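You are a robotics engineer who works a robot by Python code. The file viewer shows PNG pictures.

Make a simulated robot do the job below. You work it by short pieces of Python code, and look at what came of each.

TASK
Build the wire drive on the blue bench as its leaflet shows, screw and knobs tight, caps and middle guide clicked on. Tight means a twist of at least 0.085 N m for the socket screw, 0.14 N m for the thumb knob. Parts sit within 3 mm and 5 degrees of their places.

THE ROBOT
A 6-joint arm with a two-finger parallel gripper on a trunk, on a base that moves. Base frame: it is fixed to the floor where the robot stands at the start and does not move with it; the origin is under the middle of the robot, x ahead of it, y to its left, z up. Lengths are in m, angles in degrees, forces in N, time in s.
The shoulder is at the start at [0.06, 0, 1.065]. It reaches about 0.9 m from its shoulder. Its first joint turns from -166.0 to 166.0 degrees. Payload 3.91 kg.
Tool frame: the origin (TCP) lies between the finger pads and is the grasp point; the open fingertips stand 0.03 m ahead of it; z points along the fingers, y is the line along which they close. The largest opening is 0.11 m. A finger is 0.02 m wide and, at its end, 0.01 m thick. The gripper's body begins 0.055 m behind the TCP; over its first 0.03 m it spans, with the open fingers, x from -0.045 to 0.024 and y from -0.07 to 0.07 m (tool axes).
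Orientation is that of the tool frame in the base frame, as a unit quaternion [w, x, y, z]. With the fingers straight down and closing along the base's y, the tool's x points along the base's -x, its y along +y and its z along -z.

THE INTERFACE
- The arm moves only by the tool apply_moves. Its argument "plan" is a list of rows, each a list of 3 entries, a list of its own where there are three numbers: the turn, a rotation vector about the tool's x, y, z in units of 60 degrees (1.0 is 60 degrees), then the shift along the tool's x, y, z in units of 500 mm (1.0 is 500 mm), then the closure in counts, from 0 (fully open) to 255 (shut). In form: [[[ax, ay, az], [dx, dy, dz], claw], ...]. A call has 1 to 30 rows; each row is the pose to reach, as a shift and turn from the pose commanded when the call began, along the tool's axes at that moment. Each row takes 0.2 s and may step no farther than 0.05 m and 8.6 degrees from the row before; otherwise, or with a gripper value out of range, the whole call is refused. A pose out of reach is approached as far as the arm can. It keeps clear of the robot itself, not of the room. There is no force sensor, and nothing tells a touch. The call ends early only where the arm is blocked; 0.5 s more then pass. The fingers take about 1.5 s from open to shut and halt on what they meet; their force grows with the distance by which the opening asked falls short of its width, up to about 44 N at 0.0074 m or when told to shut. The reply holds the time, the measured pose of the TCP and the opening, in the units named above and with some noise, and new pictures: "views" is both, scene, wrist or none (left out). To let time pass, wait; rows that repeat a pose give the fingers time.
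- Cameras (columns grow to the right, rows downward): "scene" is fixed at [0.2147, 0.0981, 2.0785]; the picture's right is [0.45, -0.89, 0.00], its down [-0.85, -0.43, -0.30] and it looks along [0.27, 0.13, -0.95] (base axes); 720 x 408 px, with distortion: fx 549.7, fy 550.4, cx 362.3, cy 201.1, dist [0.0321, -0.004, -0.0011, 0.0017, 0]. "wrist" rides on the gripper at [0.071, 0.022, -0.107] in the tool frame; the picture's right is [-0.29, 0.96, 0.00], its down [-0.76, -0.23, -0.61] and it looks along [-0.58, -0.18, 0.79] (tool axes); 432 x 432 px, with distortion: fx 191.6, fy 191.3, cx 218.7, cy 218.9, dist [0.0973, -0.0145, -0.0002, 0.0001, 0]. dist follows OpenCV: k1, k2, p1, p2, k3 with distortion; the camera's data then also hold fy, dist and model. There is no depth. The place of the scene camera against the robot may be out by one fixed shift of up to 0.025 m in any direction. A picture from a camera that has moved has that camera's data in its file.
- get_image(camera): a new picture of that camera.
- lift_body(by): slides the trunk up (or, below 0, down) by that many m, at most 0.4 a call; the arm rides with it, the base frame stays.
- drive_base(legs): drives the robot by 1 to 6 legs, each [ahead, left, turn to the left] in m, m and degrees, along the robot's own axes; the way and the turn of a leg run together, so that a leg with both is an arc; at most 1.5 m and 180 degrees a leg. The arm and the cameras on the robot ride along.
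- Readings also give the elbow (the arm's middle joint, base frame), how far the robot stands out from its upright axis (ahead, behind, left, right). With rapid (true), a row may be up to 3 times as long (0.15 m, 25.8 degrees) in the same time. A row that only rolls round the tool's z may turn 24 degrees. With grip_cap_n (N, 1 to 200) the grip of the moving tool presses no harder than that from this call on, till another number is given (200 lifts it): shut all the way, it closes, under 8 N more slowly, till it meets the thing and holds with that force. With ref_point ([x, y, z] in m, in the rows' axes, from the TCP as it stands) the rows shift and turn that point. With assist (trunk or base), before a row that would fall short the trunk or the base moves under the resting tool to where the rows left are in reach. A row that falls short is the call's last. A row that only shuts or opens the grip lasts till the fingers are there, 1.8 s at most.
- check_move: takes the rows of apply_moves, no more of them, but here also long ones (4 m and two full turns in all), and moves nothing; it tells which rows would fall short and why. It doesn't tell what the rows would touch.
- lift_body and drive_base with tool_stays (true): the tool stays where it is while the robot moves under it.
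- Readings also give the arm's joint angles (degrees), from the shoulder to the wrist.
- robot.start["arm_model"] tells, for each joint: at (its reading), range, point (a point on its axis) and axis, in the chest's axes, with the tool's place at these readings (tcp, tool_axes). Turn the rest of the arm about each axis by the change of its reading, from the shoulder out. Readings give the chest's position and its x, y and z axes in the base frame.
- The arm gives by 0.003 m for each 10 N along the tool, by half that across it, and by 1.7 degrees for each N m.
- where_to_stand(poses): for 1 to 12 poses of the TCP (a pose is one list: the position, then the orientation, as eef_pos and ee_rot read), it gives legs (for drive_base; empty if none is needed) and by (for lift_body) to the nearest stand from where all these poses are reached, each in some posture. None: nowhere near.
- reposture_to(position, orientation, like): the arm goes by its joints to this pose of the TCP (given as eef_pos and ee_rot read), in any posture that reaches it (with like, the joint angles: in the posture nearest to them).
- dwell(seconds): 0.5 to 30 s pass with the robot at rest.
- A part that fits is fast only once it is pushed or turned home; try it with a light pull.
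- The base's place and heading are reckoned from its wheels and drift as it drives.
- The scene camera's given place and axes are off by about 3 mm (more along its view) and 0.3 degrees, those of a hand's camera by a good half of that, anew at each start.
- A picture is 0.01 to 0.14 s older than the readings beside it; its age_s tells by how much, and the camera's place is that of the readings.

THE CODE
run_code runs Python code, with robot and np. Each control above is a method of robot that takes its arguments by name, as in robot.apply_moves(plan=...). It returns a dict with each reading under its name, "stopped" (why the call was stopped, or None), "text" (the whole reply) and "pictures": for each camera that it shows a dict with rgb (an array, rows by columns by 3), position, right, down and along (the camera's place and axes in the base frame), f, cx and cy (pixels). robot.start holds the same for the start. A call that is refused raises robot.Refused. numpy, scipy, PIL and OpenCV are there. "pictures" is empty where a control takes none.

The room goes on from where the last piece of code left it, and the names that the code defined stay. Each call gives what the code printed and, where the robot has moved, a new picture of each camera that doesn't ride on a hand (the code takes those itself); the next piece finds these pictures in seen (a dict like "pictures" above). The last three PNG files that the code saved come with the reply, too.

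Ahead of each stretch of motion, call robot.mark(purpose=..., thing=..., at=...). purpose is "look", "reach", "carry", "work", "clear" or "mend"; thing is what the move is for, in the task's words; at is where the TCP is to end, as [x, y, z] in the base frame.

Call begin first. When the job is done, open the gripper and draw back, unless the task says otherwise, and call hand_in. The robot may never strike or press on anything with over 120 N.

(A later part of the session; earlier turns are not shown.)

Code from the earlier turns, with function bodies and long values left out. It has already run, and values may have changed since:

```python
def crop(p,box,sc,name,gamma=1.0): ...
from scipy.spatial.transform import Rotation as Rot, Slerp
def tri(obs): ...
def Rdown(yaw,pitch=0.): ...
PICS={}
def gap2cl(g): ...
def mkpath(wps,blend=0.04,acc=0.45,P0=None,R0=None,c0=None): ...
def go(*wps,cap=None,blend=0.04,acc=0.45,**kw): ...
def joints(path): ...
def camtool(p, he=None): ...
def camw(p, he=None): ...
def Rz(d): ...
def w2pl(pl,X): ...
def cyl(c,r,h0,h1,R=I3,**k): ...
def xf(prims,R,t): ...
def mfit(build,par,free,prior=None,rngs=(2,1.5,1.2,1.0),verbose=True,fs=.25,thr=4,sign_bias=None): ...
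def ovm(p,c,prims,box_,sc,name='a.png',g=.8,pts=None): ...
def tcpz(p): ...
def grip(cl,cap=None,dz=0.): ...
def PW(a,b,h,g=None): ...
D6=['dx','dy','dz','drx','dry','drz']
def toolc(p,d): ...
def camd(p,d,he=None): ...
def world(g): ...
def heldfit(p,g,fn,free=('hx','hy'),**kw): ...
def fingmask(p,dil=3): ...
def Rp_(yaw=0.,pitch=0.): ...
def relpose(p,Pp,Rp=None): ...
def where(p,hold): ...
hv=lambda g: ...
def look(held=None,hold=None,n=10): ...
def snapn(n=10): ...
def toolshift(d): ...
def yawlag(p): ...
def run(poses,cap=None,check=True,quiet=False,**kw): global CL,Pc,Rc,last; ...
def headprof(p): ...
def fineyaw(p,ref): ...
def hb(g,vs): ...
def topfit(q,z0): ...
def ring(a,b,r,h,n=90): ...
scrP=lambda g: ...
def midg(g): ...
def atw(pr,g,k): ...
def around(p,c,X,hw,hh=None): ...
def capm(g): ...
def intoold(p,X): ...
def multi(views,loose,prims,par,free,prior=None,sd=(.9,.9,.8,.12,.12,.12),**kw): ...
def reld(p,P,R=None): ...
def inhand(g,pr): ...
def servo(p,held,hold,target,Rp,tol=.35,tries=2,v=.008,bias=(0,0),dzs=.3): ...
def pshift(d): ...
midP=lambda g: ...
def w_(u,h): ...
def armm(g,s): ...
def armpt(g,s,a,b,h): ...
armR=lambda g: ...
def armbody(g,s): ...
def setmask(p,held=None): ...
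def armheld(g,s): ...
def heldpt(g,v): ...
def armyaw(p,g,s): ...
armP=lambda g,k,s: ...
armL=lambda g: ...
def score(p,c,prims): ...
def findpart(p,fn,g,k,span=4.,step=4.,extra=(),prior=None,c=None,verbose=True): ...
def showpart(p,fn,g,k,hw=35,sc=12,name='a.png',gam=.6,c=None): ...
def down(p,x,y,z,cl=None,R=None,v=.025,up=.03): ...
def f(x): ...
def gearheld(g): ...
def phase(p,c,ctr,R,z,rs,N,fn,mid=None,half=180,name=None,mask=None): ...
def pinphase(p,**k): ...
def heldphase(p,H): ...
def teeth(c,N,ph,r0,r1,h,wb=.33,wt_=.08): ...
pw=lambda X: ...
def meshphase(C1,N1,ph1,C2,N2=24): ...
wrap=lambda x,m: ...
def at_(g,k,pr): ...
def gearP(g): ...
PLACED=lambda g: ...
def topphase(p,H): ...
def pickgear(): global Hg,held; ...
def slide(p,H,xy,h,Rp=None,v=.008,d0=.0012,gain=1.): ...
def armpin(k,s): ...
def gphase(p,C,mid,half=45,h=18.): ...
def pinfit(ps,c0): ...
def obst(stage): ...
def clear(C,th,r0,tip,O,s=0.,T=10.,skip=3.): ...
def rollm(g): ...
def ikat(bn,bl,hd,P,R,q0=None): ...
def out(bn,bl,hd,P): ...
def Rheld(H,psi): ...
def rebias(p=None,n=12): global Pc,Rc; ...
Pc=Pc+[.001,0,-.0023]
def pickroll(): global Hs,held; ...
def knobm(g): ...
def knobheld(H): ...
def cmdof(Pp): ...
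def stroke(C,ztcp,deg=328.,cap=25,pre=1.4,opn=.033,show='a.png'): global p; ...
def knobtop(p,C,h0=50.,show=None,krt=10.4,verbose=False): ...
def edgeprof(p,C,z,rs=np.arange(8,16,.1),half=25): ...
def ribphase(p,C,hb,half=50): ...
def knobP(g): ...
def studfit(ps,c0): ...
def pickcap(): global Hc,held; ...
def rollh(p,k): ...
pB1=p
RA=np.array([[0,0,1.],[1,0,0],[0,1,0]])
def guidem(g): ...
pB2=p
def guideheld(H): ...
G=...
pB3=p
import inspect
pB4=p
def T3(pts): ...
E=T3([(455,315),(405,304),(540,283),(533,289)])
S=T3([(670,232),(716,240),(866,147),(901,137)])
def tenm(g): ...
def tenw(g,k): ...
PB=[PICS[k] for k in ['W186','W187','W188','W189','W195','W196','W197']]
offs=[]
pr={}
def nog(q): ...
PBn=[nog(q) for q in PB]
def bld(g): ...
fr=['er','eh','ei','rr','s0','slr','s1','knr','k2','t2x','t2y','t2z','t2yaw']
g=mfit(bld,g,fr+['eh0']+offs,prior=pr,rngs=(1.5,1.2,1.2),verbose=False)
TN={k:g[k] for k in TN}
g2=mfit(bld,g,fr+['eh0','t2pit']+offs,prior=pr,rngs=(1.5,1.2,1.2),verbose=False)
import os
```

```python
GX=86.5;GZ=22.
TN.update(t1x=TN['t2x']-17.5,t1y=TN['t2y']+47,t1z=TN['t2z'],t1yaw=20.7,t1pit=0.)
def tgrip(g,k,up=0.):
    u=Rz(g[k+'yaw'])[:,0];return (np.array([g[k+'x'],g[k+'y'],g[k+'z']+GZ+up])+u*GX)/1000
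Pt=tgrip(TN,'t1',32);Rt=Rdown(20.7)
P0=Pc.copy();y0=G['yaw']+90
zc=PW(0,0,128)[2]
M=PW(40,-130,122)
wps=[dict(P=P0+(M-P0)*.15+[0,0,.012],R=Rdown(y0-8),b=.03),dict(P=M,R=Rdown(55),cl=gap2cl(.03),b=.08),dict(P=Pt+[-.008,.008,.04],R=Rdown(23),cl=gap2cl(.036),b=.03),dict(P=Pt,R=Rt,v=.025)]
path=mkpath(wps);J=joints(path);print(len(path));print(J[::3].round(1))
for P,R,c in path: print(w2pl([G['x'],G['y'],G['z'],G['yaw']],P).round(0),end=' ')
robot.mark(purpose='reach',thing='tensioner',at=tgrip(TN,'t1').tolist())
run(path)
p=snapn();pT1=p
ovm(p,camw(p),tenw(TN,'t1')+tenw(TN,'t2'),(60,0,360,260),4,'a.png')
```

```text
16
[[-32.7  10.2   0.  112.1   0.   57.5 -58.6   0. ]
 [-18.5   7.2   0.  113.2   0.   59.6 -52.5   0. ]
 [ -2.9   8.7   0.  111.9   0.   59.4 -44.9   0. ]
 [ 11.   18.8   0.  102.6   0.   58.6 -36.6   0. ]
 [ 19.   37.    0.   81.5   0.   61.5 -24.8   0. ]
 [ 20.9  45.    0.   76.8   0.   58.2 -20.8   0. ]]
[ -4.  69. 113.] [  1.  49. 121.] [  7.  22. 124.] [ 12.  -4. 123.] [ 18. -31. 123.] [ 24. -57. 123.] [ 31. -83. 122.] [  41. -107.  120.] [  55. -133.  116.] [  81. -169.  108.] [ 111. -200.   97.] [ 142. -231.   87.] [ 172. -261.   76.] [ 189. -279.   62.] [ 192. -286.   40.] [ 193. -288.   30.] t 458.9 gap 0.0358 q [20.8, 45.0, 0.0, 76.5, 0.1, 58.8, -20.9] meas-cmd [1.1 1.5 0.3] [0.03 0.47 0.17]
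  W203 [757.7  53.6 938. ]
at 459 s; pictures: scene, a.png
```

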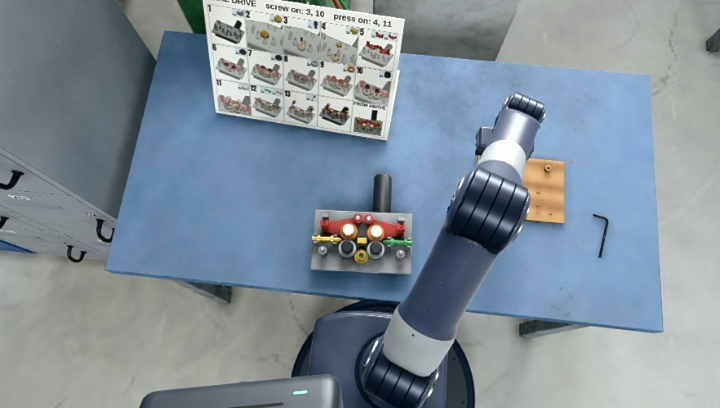

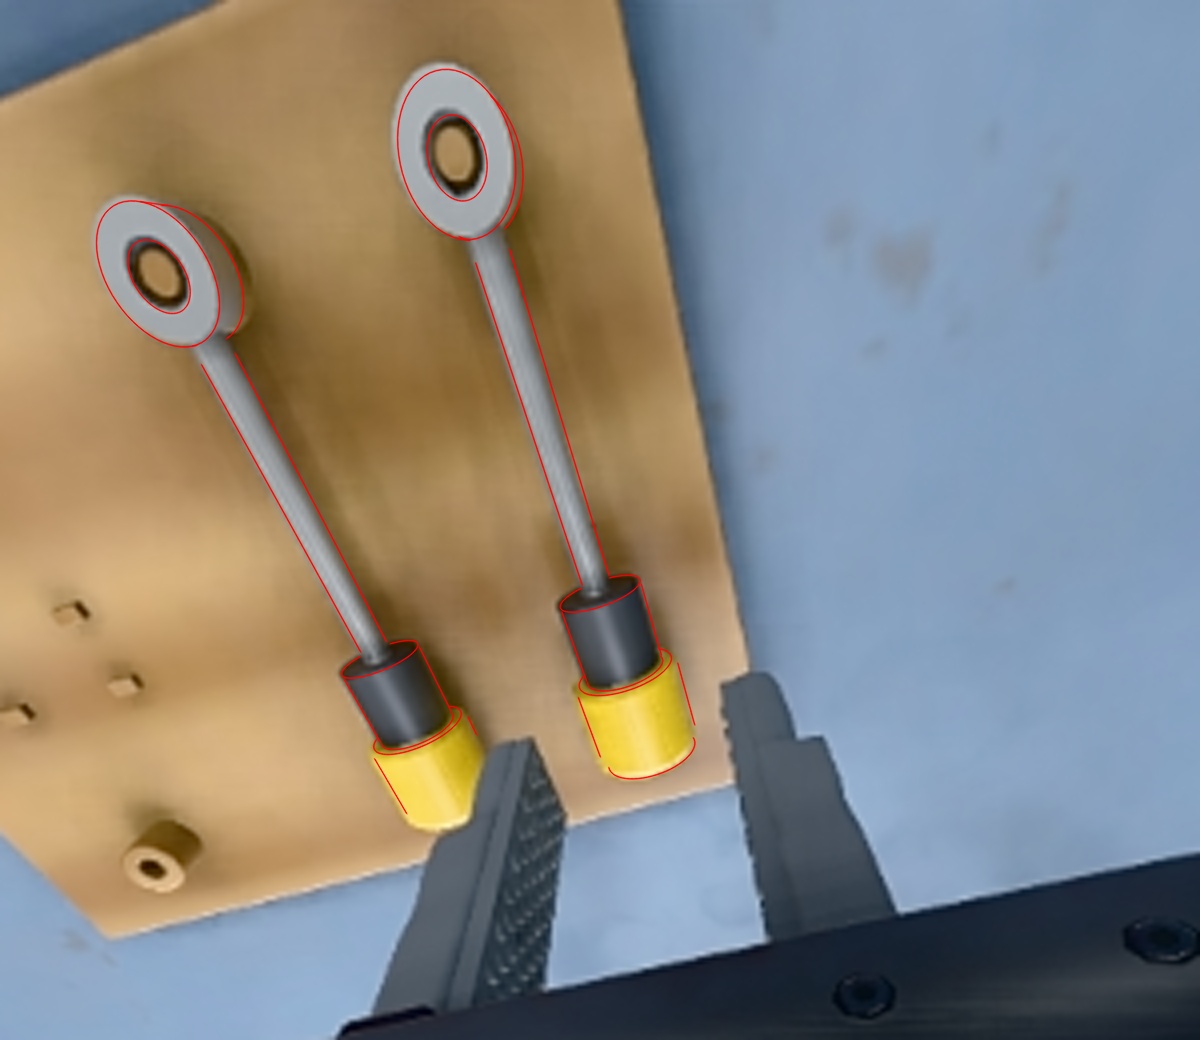

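```python
PB=[PICS[k] for k in ['W186','W187','W188','W189','W195','W196','W197','W203']]
PBn=[nog(q) for q in PB];PBn[-1]['gm']=fingmask(p)
g=dict(g,**{k:TN[k] for k in ['t1x','t1y','t1z','t1yaw','t1pit']})
i=7
for j,(k,s) in enumerate(zip(D6,[.4,.4,.4,.1,.1,.1])): g['%s_%d'%(k,i)]=0.;offs.append('%s_%d'%(k,i));pr[offs[-1]]=s
def bld(g): 
    g=dict(g,t1z=g['t2z'])
    return [(q,camd(q,[g['%s_%d'%(k,i)] for k in D6]),tenw(g,'t2')+(tenw(g,'t1') if i in(0,7) else [])) for i,q in enumerate(PBn)]
fr2=fr+['eh0','t1x','t1y','t1yaw']
g=mfit(bld,g,fr2+offs,prior=pr,rngs=(2,1.5,1.2,1.2),verbose=False);g['t1z']=g['t2z']
print({k:(round(float(g[k]),2),round(float(mfit.sd[k]),2)) for k in fr2});print([round(g['%s_7'%k],2) for k in D6])
TN={k:g[k] for k in TN}
def tenheld(H): return inhand(H,xf(tenm(H),np.eye(3),np.zeros(3)))
P_,R_=toolc(p,[g['%s_7'%k] for k in D6])
e_=R_.T@(np.array([TN['t1x'],TN['t1y'],TN['t1z']])-P_*1000);u_=R_.T@Rz(TN['t1yaw'])[:,0];print(e_,u_, e_+GX*u_)
q,c,pr_=bld(g)[7];ovm(q,c,pr_,(60,0,300,230),5,'a.png')
```

```text
{'er': (8.43, 0.04), 'eh': (4.99, 0.14), 'ei': (4.26, 0.02), 'rr': (2.91, 0.02), 's0': (64.39, 0.27), 'slr': (8.73, 0.04), 's1': (81.78, 0.34), 'knr': (11.71, 0.05), 'k2': (103.04, 0.44), 't2x': (692.73, 0.2), 't2y': (-25.11, 0.19), 't2z': (882.19, 0.63), 't2yaw': (20.65, 0.04), 'eh0': (4.83, 0.2), 't1x': (675.17, 0.26), 't1y': (21.4, 0.17), 't1yaw': (20.77, 0.07)}
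[np.float64(0.24), np.float64(0.16), np.float64(-0.56), np.float64(0.01), np.float64(0.03), np.float64(0.15)]
[88.6697 -0.8348 55.4748] [-1.     -0.0033 -0.0032] [ 2.1706 -1.1208 55.202 ]
at 459 s; pictures: a.png
```

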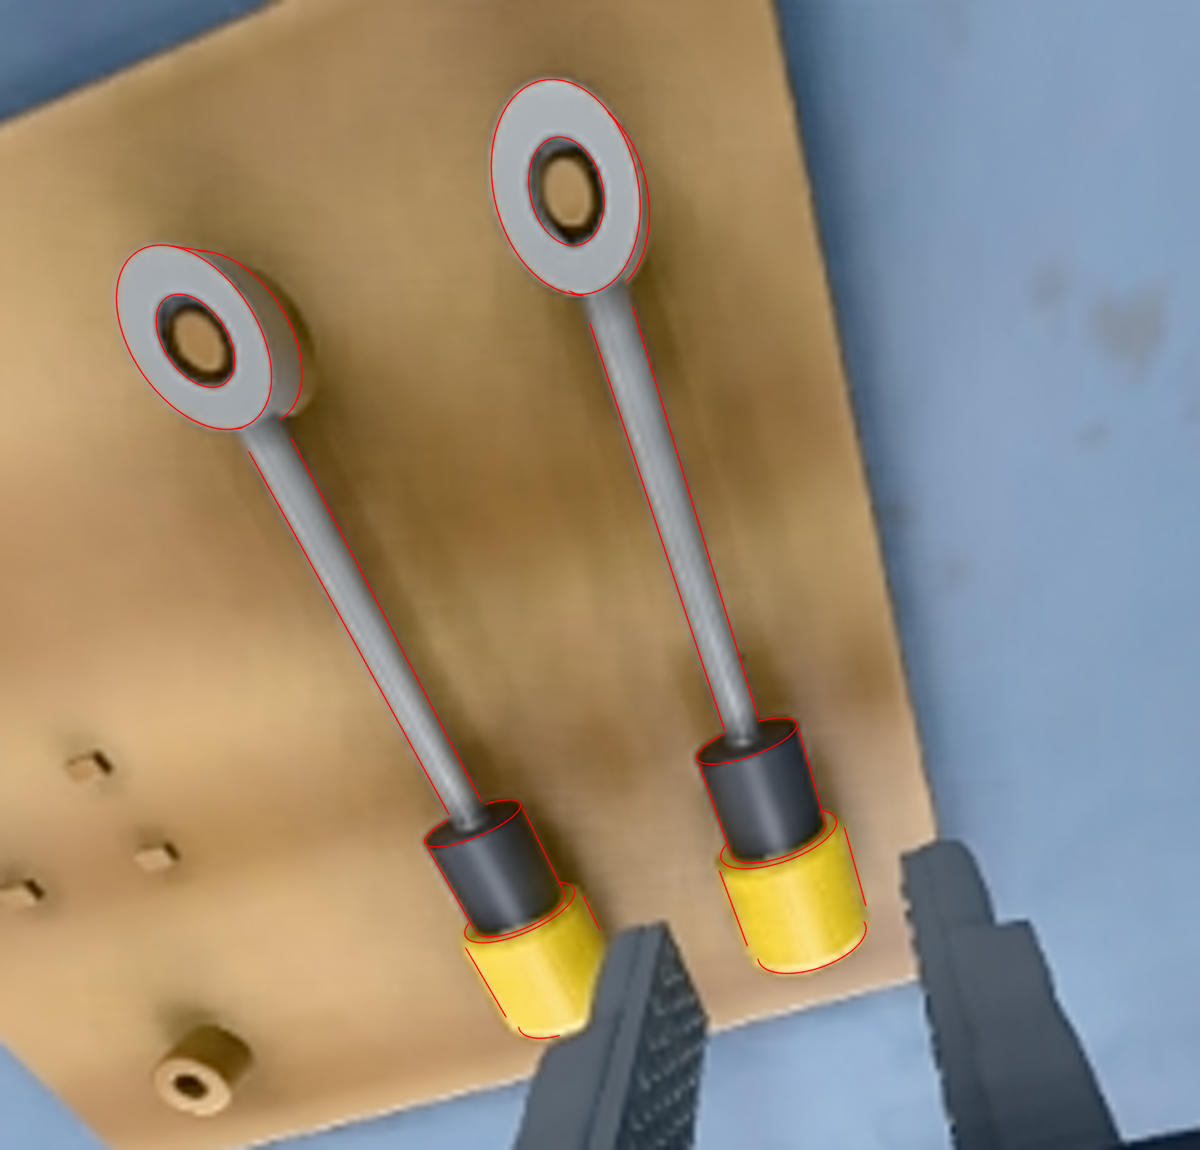

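```python
t_=e_+GX*u_
P=toolshift([t_[0],t_[1],t_[2]-GZ])
robot.mark(purpose='reach',thing='tensioner',at=P.tolist())
go(dict(P=P+[0,0,.02],v=.02,b=.006),dict(P=P,v=.014,cl=gap2cl(.031)))
p=snapn()
def tenfit(p,H,free=('hx','hy','hz','rz','ry'),prior=None,**kw):
    return heldfit(p,H,tenm,free=free,prior=dict(hz=1.,ry=.5,rx=1.) if prior is None else prior,**kw)
Ht=tenfit(p,dict(TN,hx=GX,hy=0,hz=GZ,rx=0,ry=0,rz=0),rngs=(4,3,2,1.5,1.2))
ovm(nog(p),camtool(p),tenheld(Ht),(110,0,310,230),5,'a.png')
```

```text
t 460.1 gap 0.031 q [21.0, 48.0, 0.0, 78.0, 0.0, 54.5, -21.1] meas-cmd [0.2 2.2 0.1] [-0.1   0.56  0.17]
  W204 [754.   51.2 903.6]
n 325 mad 0.123 hx=85.46(0.03) hy=-0.24(0.04) hz=22.42(0.23) rz=-0.33(0.05) ry=-0.17(0.21)
at 460 s; pictures: scene, a.png
```

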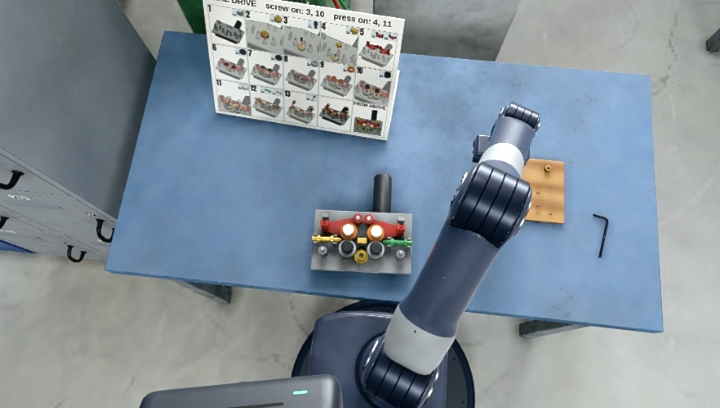

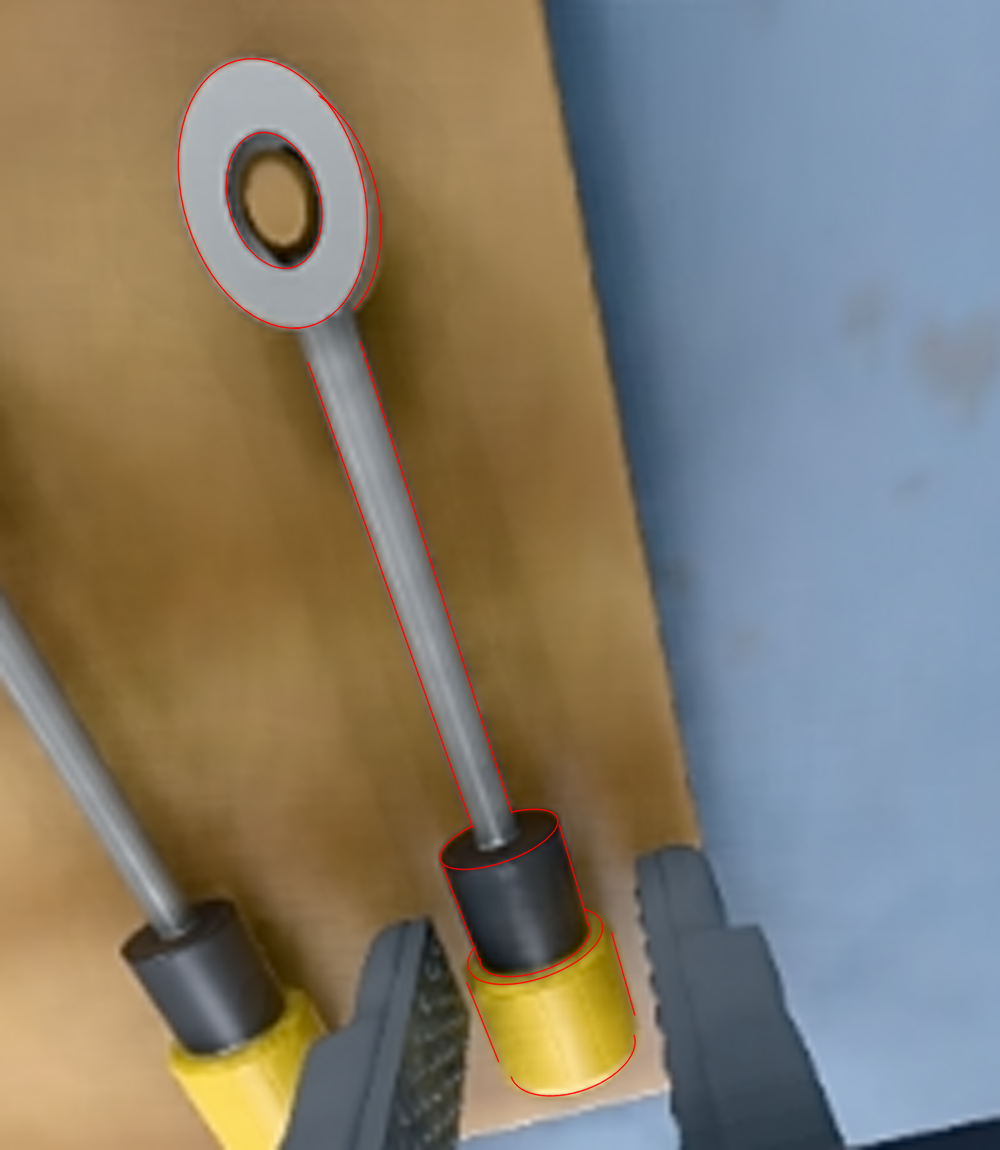

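```python
grip(255,cap=30)
p=snapn()
Ht=tenfit(p,Ht,free=('hx','hy','hz','rz','ry','rx'),rngs=(3,2,1.5,1.2),prior=dict(hz=1.,ry=.5,rx=3.))
ovm(nog(p),camtool(p),tenheld(Ht),(110,0,310,230),5,'a.png')
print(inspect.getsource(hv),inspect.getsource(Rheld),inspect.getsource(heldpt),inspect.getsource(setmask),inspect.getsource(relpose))
```

```text
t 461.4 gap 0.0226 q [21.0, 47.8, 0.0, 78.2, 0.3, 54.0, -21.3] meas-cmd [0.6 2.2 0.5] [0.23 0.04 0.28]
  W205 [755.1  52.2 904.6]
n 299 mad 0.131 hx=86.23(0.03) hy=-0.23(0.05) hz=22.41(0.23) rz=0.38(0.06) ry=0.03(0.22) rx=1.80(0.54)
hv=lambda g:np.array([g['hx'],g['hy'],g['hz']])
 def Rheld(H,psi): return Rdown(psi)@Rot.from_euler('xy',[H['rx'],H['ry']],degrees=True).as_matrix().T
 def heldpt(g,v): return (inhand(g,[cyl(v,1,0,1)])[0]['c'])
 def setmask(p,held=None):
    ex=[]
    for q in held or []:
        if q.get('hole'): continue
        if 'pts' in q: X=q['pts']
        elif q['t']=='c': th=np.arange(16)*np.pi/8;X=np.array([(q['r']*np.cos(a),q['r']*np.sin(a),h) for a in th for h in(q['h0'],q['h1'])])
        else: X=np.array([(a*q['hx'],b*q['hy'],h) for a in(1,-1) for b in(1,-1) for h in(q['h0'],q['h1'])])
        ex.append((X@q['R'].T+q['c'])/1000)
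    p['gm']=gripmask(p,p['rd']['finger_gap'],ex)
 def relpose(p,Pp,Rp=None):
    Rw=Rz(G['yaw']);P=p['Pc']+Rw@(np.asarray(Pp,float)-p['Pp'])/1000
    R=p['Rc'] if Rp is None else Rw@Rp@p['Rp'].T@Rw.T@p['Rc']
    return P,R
at 461 s; pictures: scene, a.png
```

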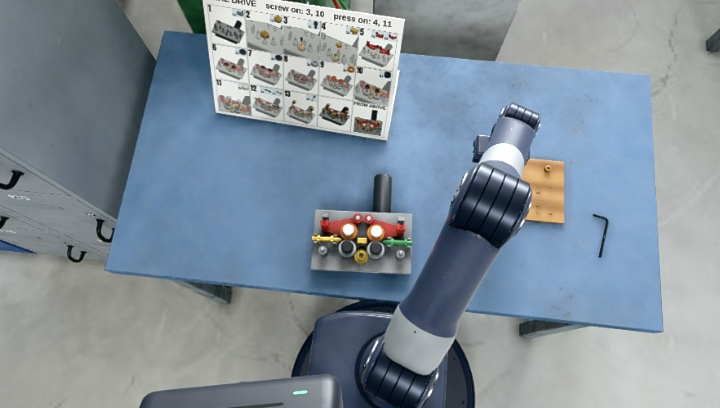

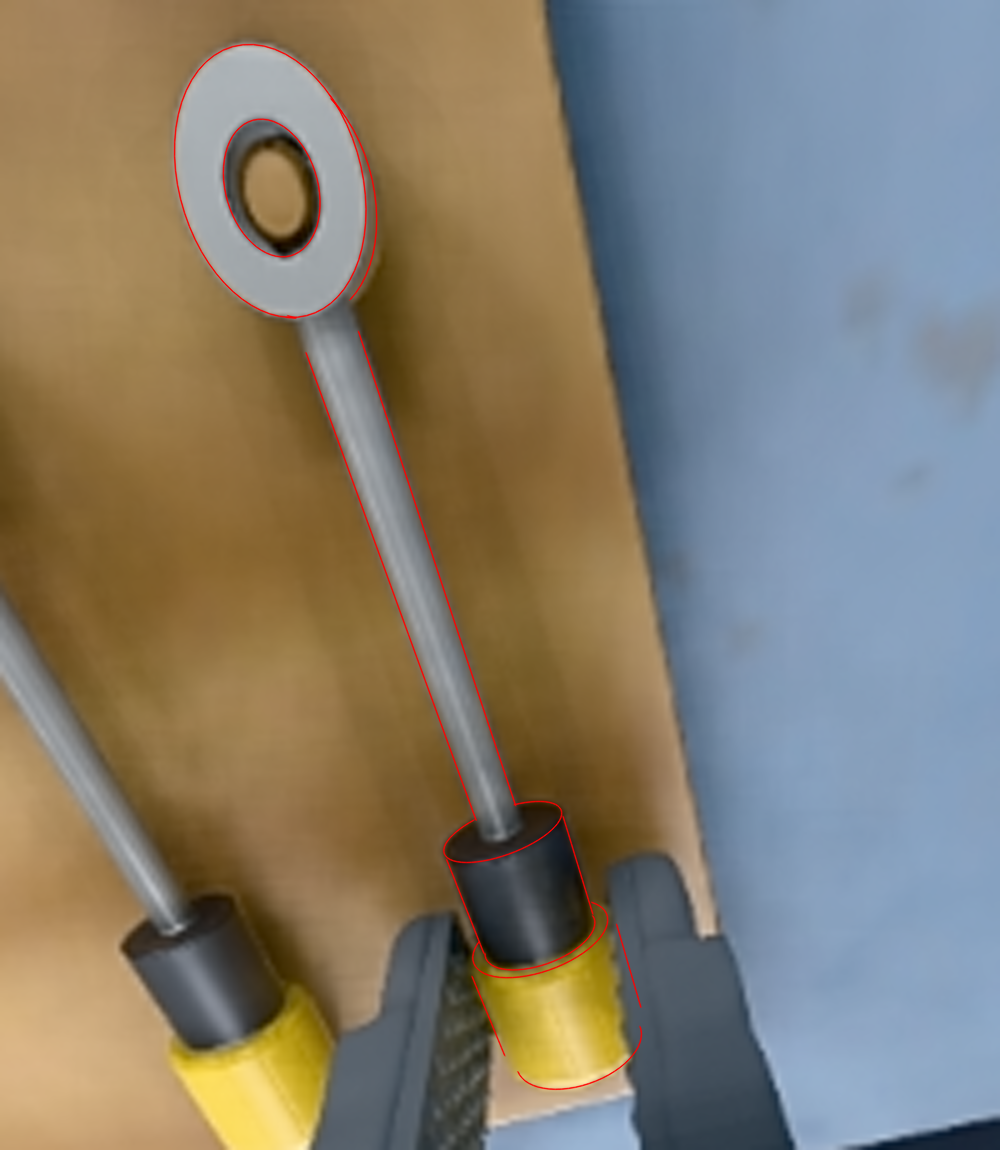

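```python
held=tenheld(Ht)
def tenhover(s,h,bias=(.8,2.,.5),da=0.,pit=0.):
    Rp=Rp_(0,pit);tp=np.array([G['at']+da,s*G['bt'],h])-Rp@hv(Ht)-np.array(bias)
    return PW(*tp),Rz(G['yaw'])@Rp
Pt,Rt=tenhover(-1,60)
P0=Pc.copy();zc=PW(0,0,108)[2]
wps=[dict(P=P0+[0,0,.014],v=.008,b=.004),dict(P=P0+[0,0,.05],v=.025,b=.015),dict(P=np.r_[P0[:2]+(Pt-P0)[:2]*.2,zc],b=.05),dict(P=np.r_[Pt[:2],zc],R=Rt,b=.02),dict(P=Pt,v=.015)]
path=mkpath(wps);J=joints(path);print(len(path));print(J[::3].round(1))
for P,R,c in path: print(w2pl([G['x'],G['y'],G['z'],G['yaw']],P+R@hv(Ht)/1000).round(0),end=' ')
robot.mark(purpose='carry',thing='tensioner',at=(Pt-[0,0,.024]).tolist())
run(path)
p=look(held,hv(Ht))
Ht=tenfit(p,Ht,free=('hx','hy','hz','rz','ry','rx'),rngs=(3,2,1.5,1.2),prior=dict(hz=1.,ry=1,rx=3.))
ovm(nog(p),camtool(p),tenheld(Ht),(110,0,380,230),5,'a.png')
```

```text
13
[[ 21.1  47.3   0.   78.4   0.   54.3 -20.9   0. ]
 [ 20.9  42.7   0.   77.5   0.   59.8 -20.8   0. ]
 [ 14.   27.2   0.   90.8  -0.   62.  -14.7   0. ]
 [  0.3  15.3   0.  107.2  -0.   57.5  -3.2   0. ]
 [ -2.9  16.5   0.  111.5  -0.   52.   -0.4   0. ]]
[ 105. -284.  -19.] [ 105. -284.  -12.] [ 105. -284.    3.] [ 103. -282.   25.] [  92. -266.   52.] [  74. -238.   79.] [  50. -204.   86.] [  26. -169.   86.] [   2. -134.   86.] [ -19. -102.   86.] [-31. -86.  81.] [-32. -84.  68.] [-32. -84.  60.] t 465.0 gap 0.0226 q [-2.7, 16.8, 0.0, 110.9, 0.1, 52.6, -0.8] meas-cmd [ 0.3  1.5 -0.6] [-0.1   0.45  0.08]
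  loc n 1294 mad 0.28 d [-0.7  2.5  0.5 -0.1 -0.3  0. ] | tool [ 55.76 -82.16  81.64] yaw 0.13 zaxis(deg) [-0.14 -0.21]
  held at [-30.53 -82.67  59.44]
  true-cmd [ 1.44  1.86 -0.27] W206
n 295 mad 0.122 hx=86.20(0.03) hy=-0.06(0.05) hz=22.21(0.28) rz=0.31(0.06) ry=0.18(0.26) rx=0.54(0.47)
at 465 s; pictures: scene, a.png
```

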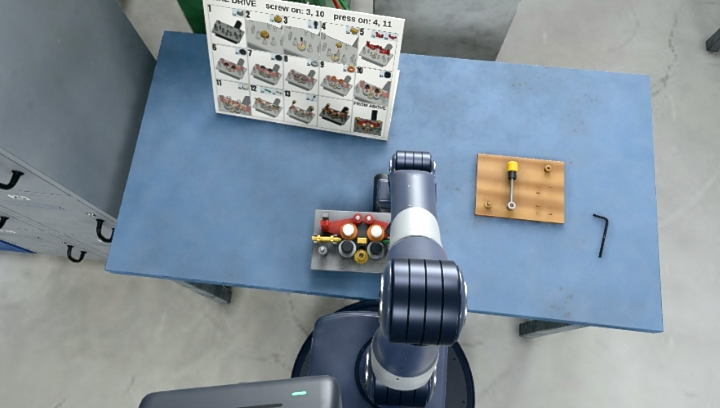

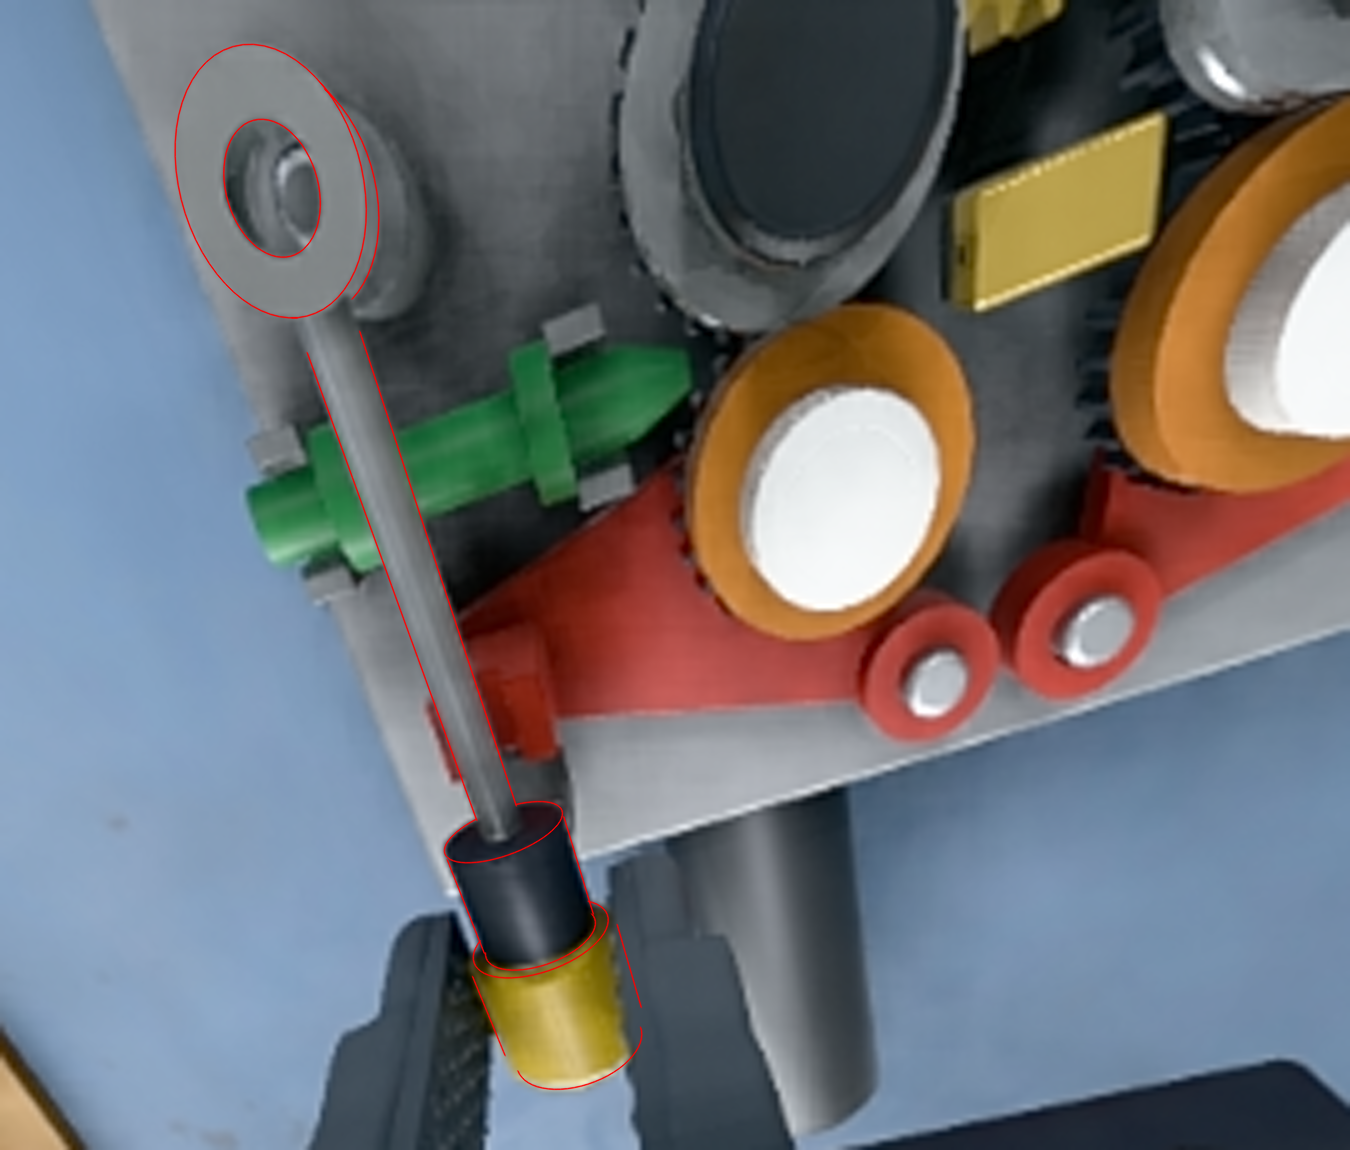

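```python
held=tenheld(Ht)
c=camd(p,p['d'])
g=mfit(lambda g:[(p,c,world(g))],G,['Ra','Rb','Rya'],prior=dict(Ra=.3,Rb=.3))
def forkc(g,k,s): return (Rz(g[k+'ya'])@np.array([g['Afa'],s*g['Afb'],0]))[:2]+[g[k+'a'],g[k+'b']]
print('fork',forkc(g,'R',-1),'eye',where(p,hv(Ht)),'rod at fork',where(p,heldpt(Ht,(57,0,0))),'sleeve',where(p,heldpt(Ht,(Ht['s0'],0,0))))
ovm(nog(p),c,world(g),(130,0,230,80),12,'a.png')
ovm(nog(p),c,world(g),(170,110,250,190),12,'b.png')
crop(p,(170,110,250,190),12,'c.png',.7)
```

```text
n 1274 mad 0.227 Ra=46.99(0.06) Rb=-11.77(0.05) Rya=0.13(0.13)
fork [ 25.6395 -81.8296] eye [-30.4909 -82.5027  59.6458] rod at fork [ 26.5065 -82.0648  59.3248] sleeve [ 33.9007 -82.008   59.2831]
at 465 s; pictures: a.png, b.png, c.png
```

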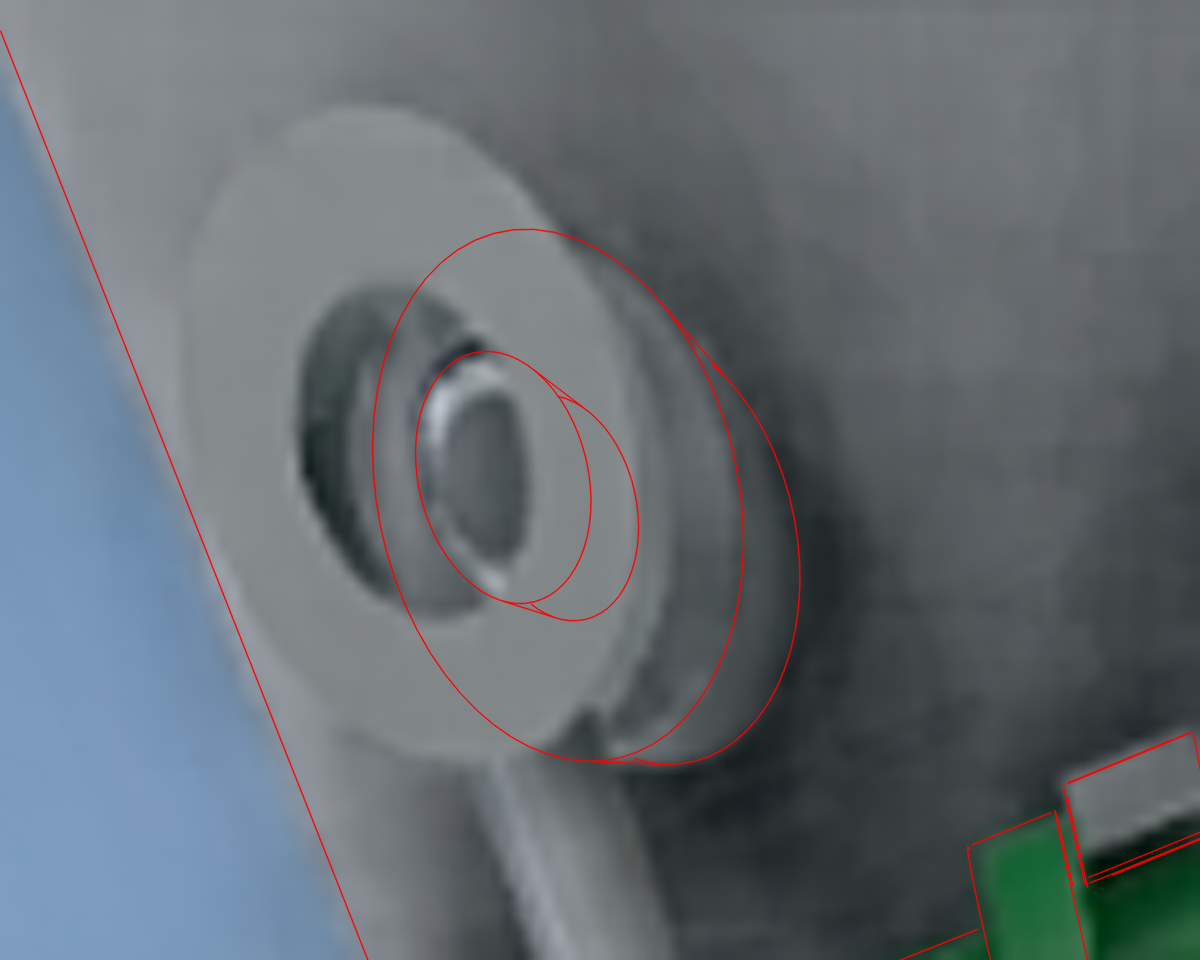

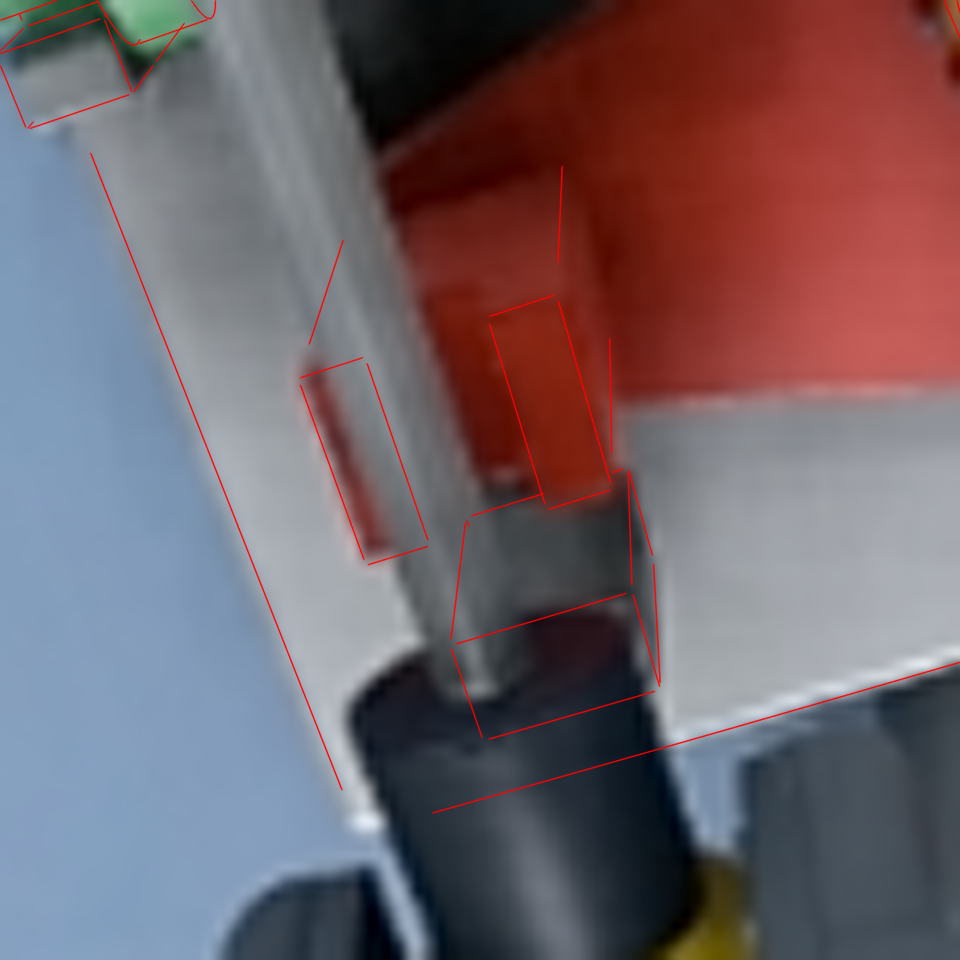

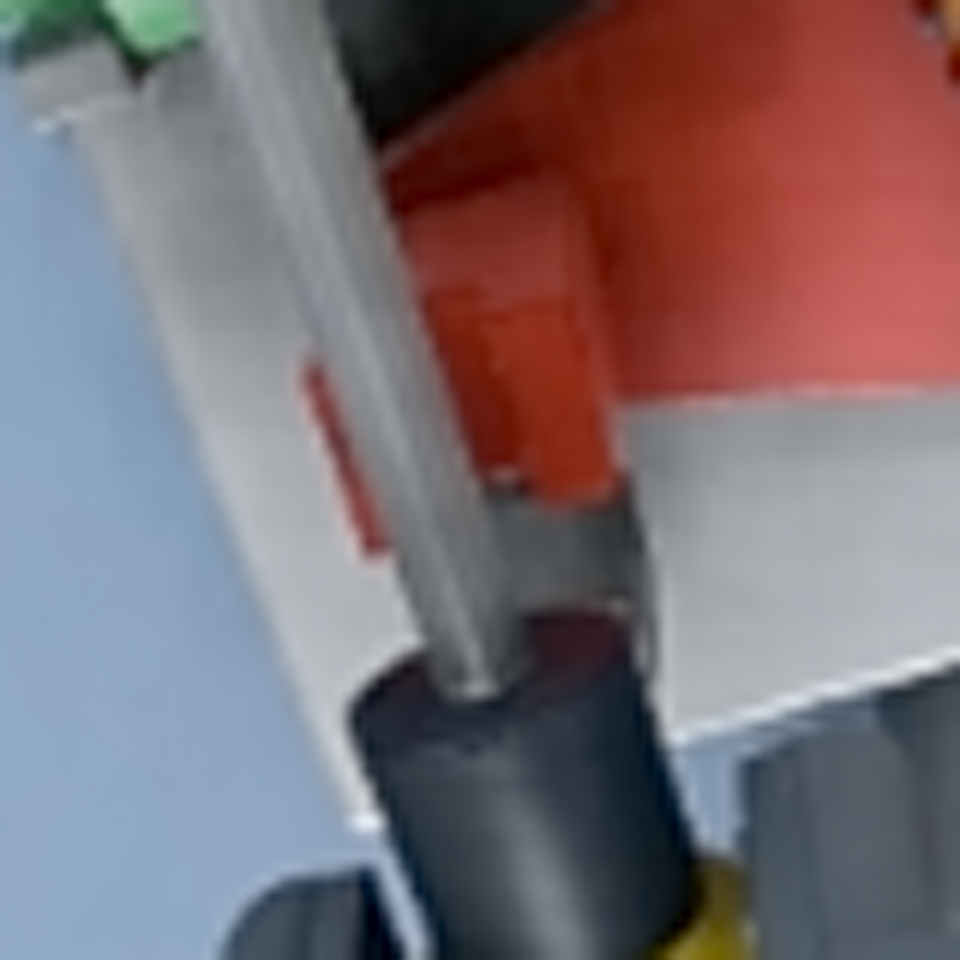

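```python
G.update({k:g[k] for k in ['Ra','Rb','Rya']})
CT=np.array([G['at'],-G['bt']])
def trep(p,H=None):
    H=Ht if H is None else H
    print('  eye-pin',(where(p,hv(H))-np.r_[CT,0]).round(2),'rod@fork',where(p,heldpt(H,(57,0,0))).round(2),'sleeve',where(p,heldpt(H,(H['s0'],0,0))).round(2))
slide(p,Ht,CT,52.5,gain=.8)
p=look(held,hv(Ht));trep(p)
ovm(nog(p),camd(p,p['d']),world(G),(130,0,230,80),12,'a.png')
```

```text
t 465.8 gap 0.0226 q [-2.6, 17.5, 0.0, 111.5, 0.1, 51.4, -0.9] meas-cmd [ 0.3 -0.3  0.4] [-0.1   0.45  0.08]
  loc n 1248 mad 0.27 d [ 0.4  1.3 -0.6 -0.2 -0.3  0.1] | tool [ 55.01 -82.8   75.52] yaw 0.21 zaxis(deg) [-0.17 -0.25]
  held at [-31.25 -83.28  53.57]
  true-cmd [1.19 1.03 0.75] W207
  eye-pin [-0.14 -1.02 53.57] rod@fork [ 25.74 -82.76  53.21] sleeve [ 33.14 -82.69  53.17]
at 466 s; pictures: scene, a.png
```

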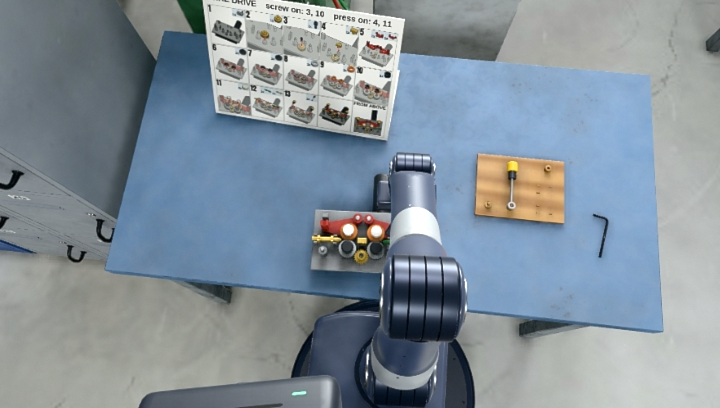

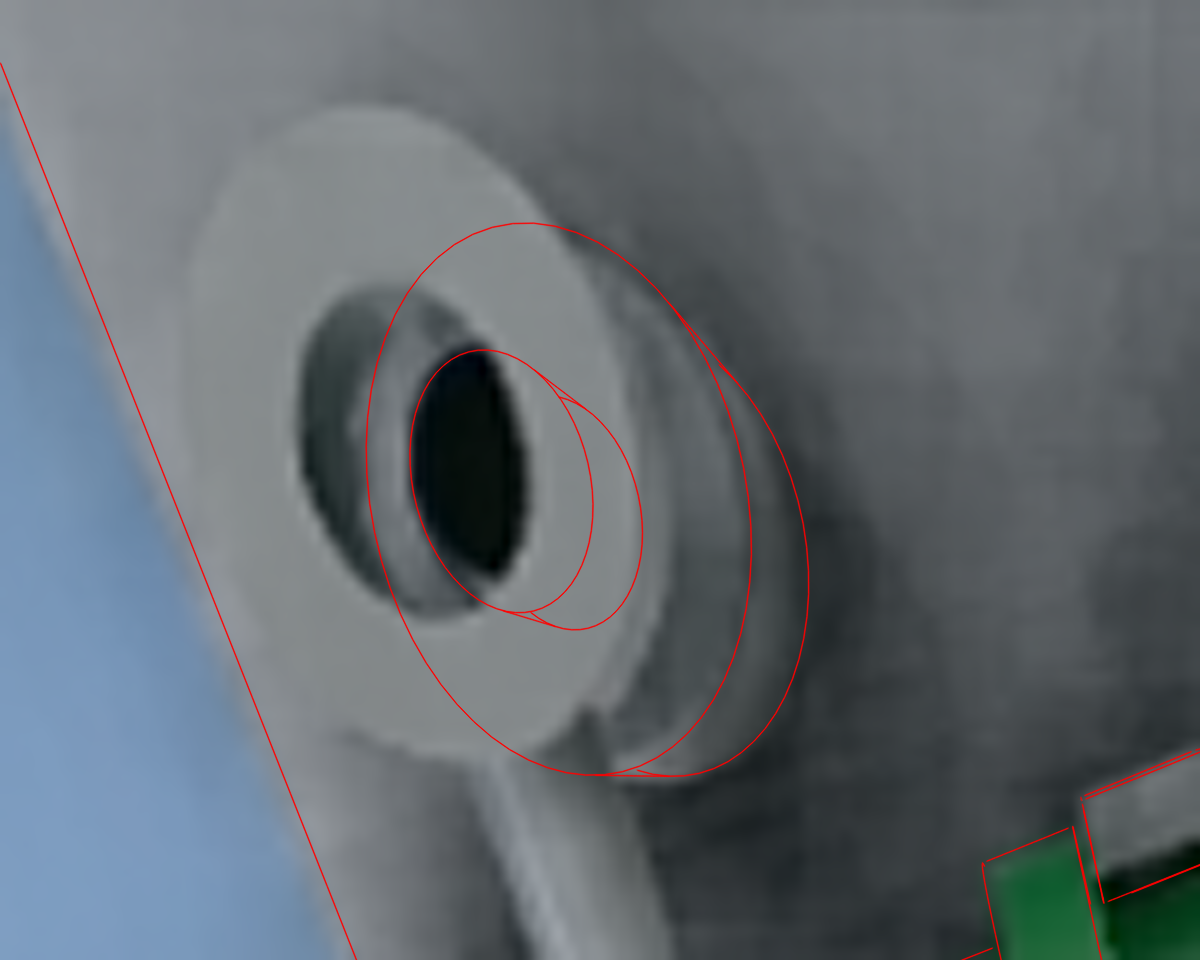

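```python
slide(p,Ht,CT+[-.2,0],47,gain=.8,v=.006,d0=.0008)
p=look(held,hv(Ht))
H2=tenfit(p,Ht,free=('hx','hy','hz','rz','ry'),rngs=(3,2,1.5,1.2),prior=dict(hz=3.,ry=2));trep(p,H2)
ovm(nog(p),camd(p,p['d']),world(G),(130,0,230,80),12,'a.png')
crop(p,(170,110,250,190),12,'b.png',.7)
```

```text
t 466.5 gap 0.0226 q [-2.9, 18.2, 0.0, 112.0, 0.1, 50.1, -0.7] meas-cmd [-0.6 -0.3 -0.3] [-0.1   0.45  0.08]
  loc n 1221 mad 0.29 d [ 0.1  1.5  0.1 -0.3 -0.4  0.1] | tool [ 54.86 -81.41  69.38] yaw 0.23 zaxis(deg) [-0.19 -0.36]
  held at [-31.41 -81.97  47.46]
  true-cmd [1.09 1.6  1.18] W208
n 295 mad 0.114 hx=86.20(0.03) hy=-0.04(0.05) hz=22.19(0.27) rz=0.27(0.06) ry=0.20(0.26)
  eye-pin [-0.29  0.31 47.48] rod@fork [ 25.59 -81.44  47.09] sleeve [ 32.98 -81.38  47.04]
at 467 s; pictures: scene, a.png, b.png
```

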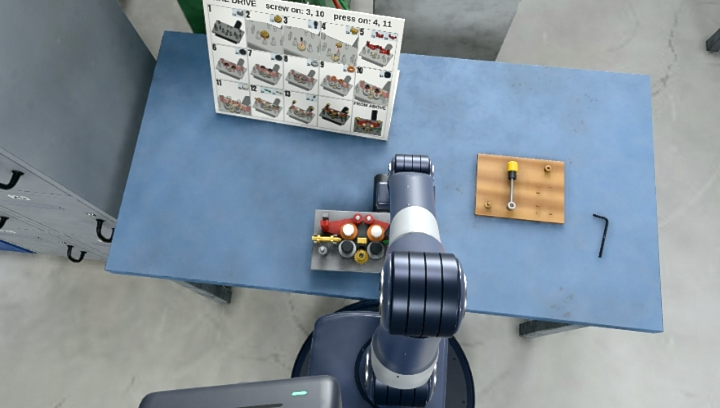

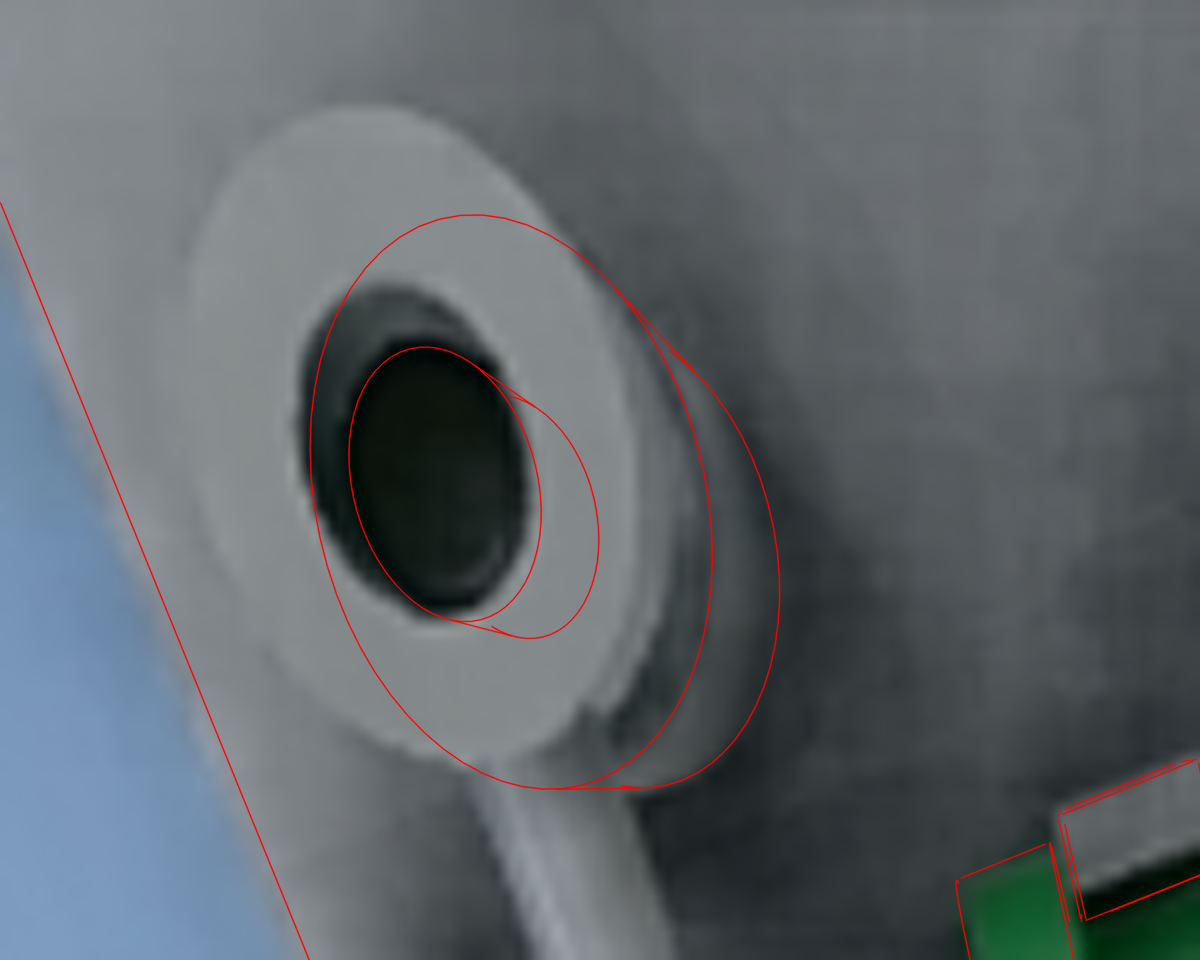

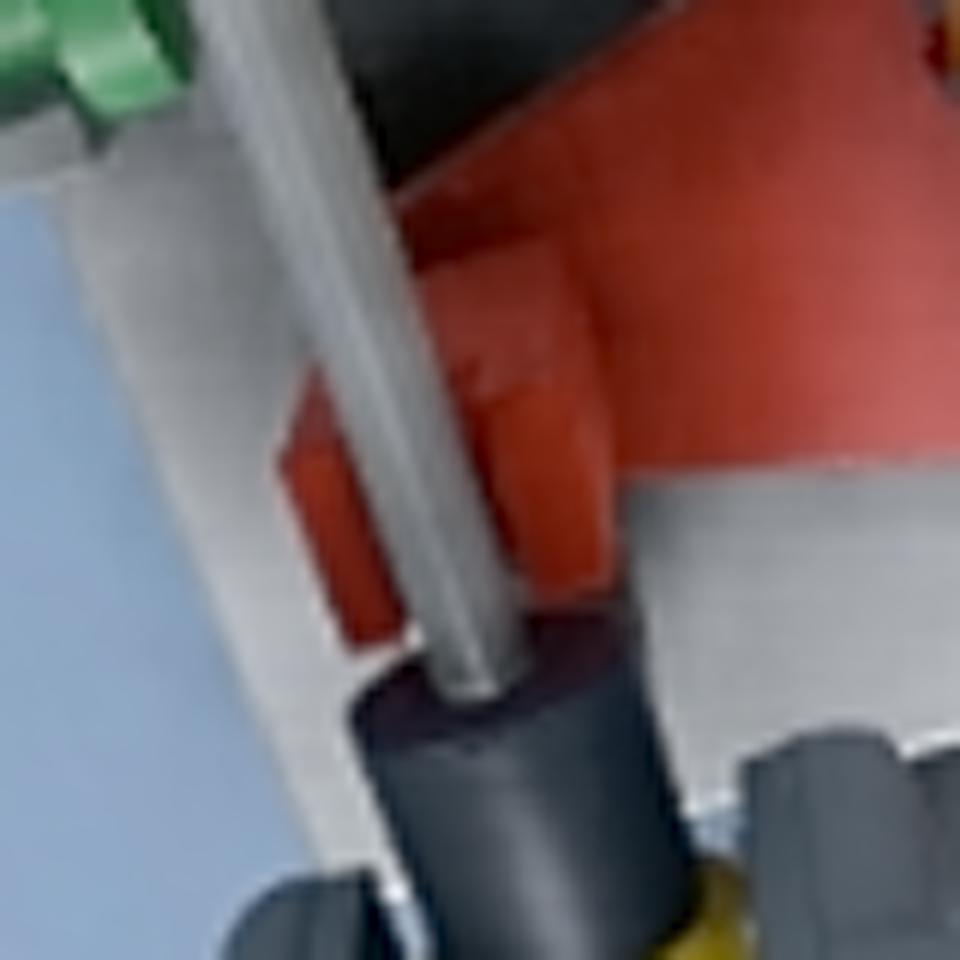

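```python
slide(p,Ht,CT+[-.2,-.05],35.8,gain=.8,v=.006,d0=.0015)
p=look(held,hv(Ht))
H2=tenfit(p,Ht,free=('hx','hy','hz','rz','ry'),rngs=(3,2,1.5,1.2),prior=dict(hz=3.,ry=2));trep(p,H2)
crop(p,(110,0,330,230),5,'a.png',.8)
```

```text
t 467.3 gap 0.0226 q [-2.9, 19.5, 0.0, 112.6, 0.1, 48.1, -0.7] meas-cmd [-0.3  1.2  2.5] [-0.14  0.09  0.08]
  loc n 1153 mad 0.31 d [ 0.8  1.4 -0.6 -0.3 -0.2  0.1] | tool [ 55.16 -81.19  60.03] yaw 0.32 zaxis(deg) [-0.11 -0.33]
  held at [-31.08 -81.85  38.  ]
  true-cmd [1.32 2.1  3.5 ] W209
n 278 mad 0.151 hx=86.25(0.04) hy=-0.09(0.06) hz=22.40(0.32) rz=0.34(0.07) ry=0.03(0.33)
  eye-pin [-0.02  0.38 37.81] rod@fork [ 25.86 -81.23  37.66] sleeve [ 33.26 -81.15  37.64]
at 467 s; pictures: scene, a.png
```

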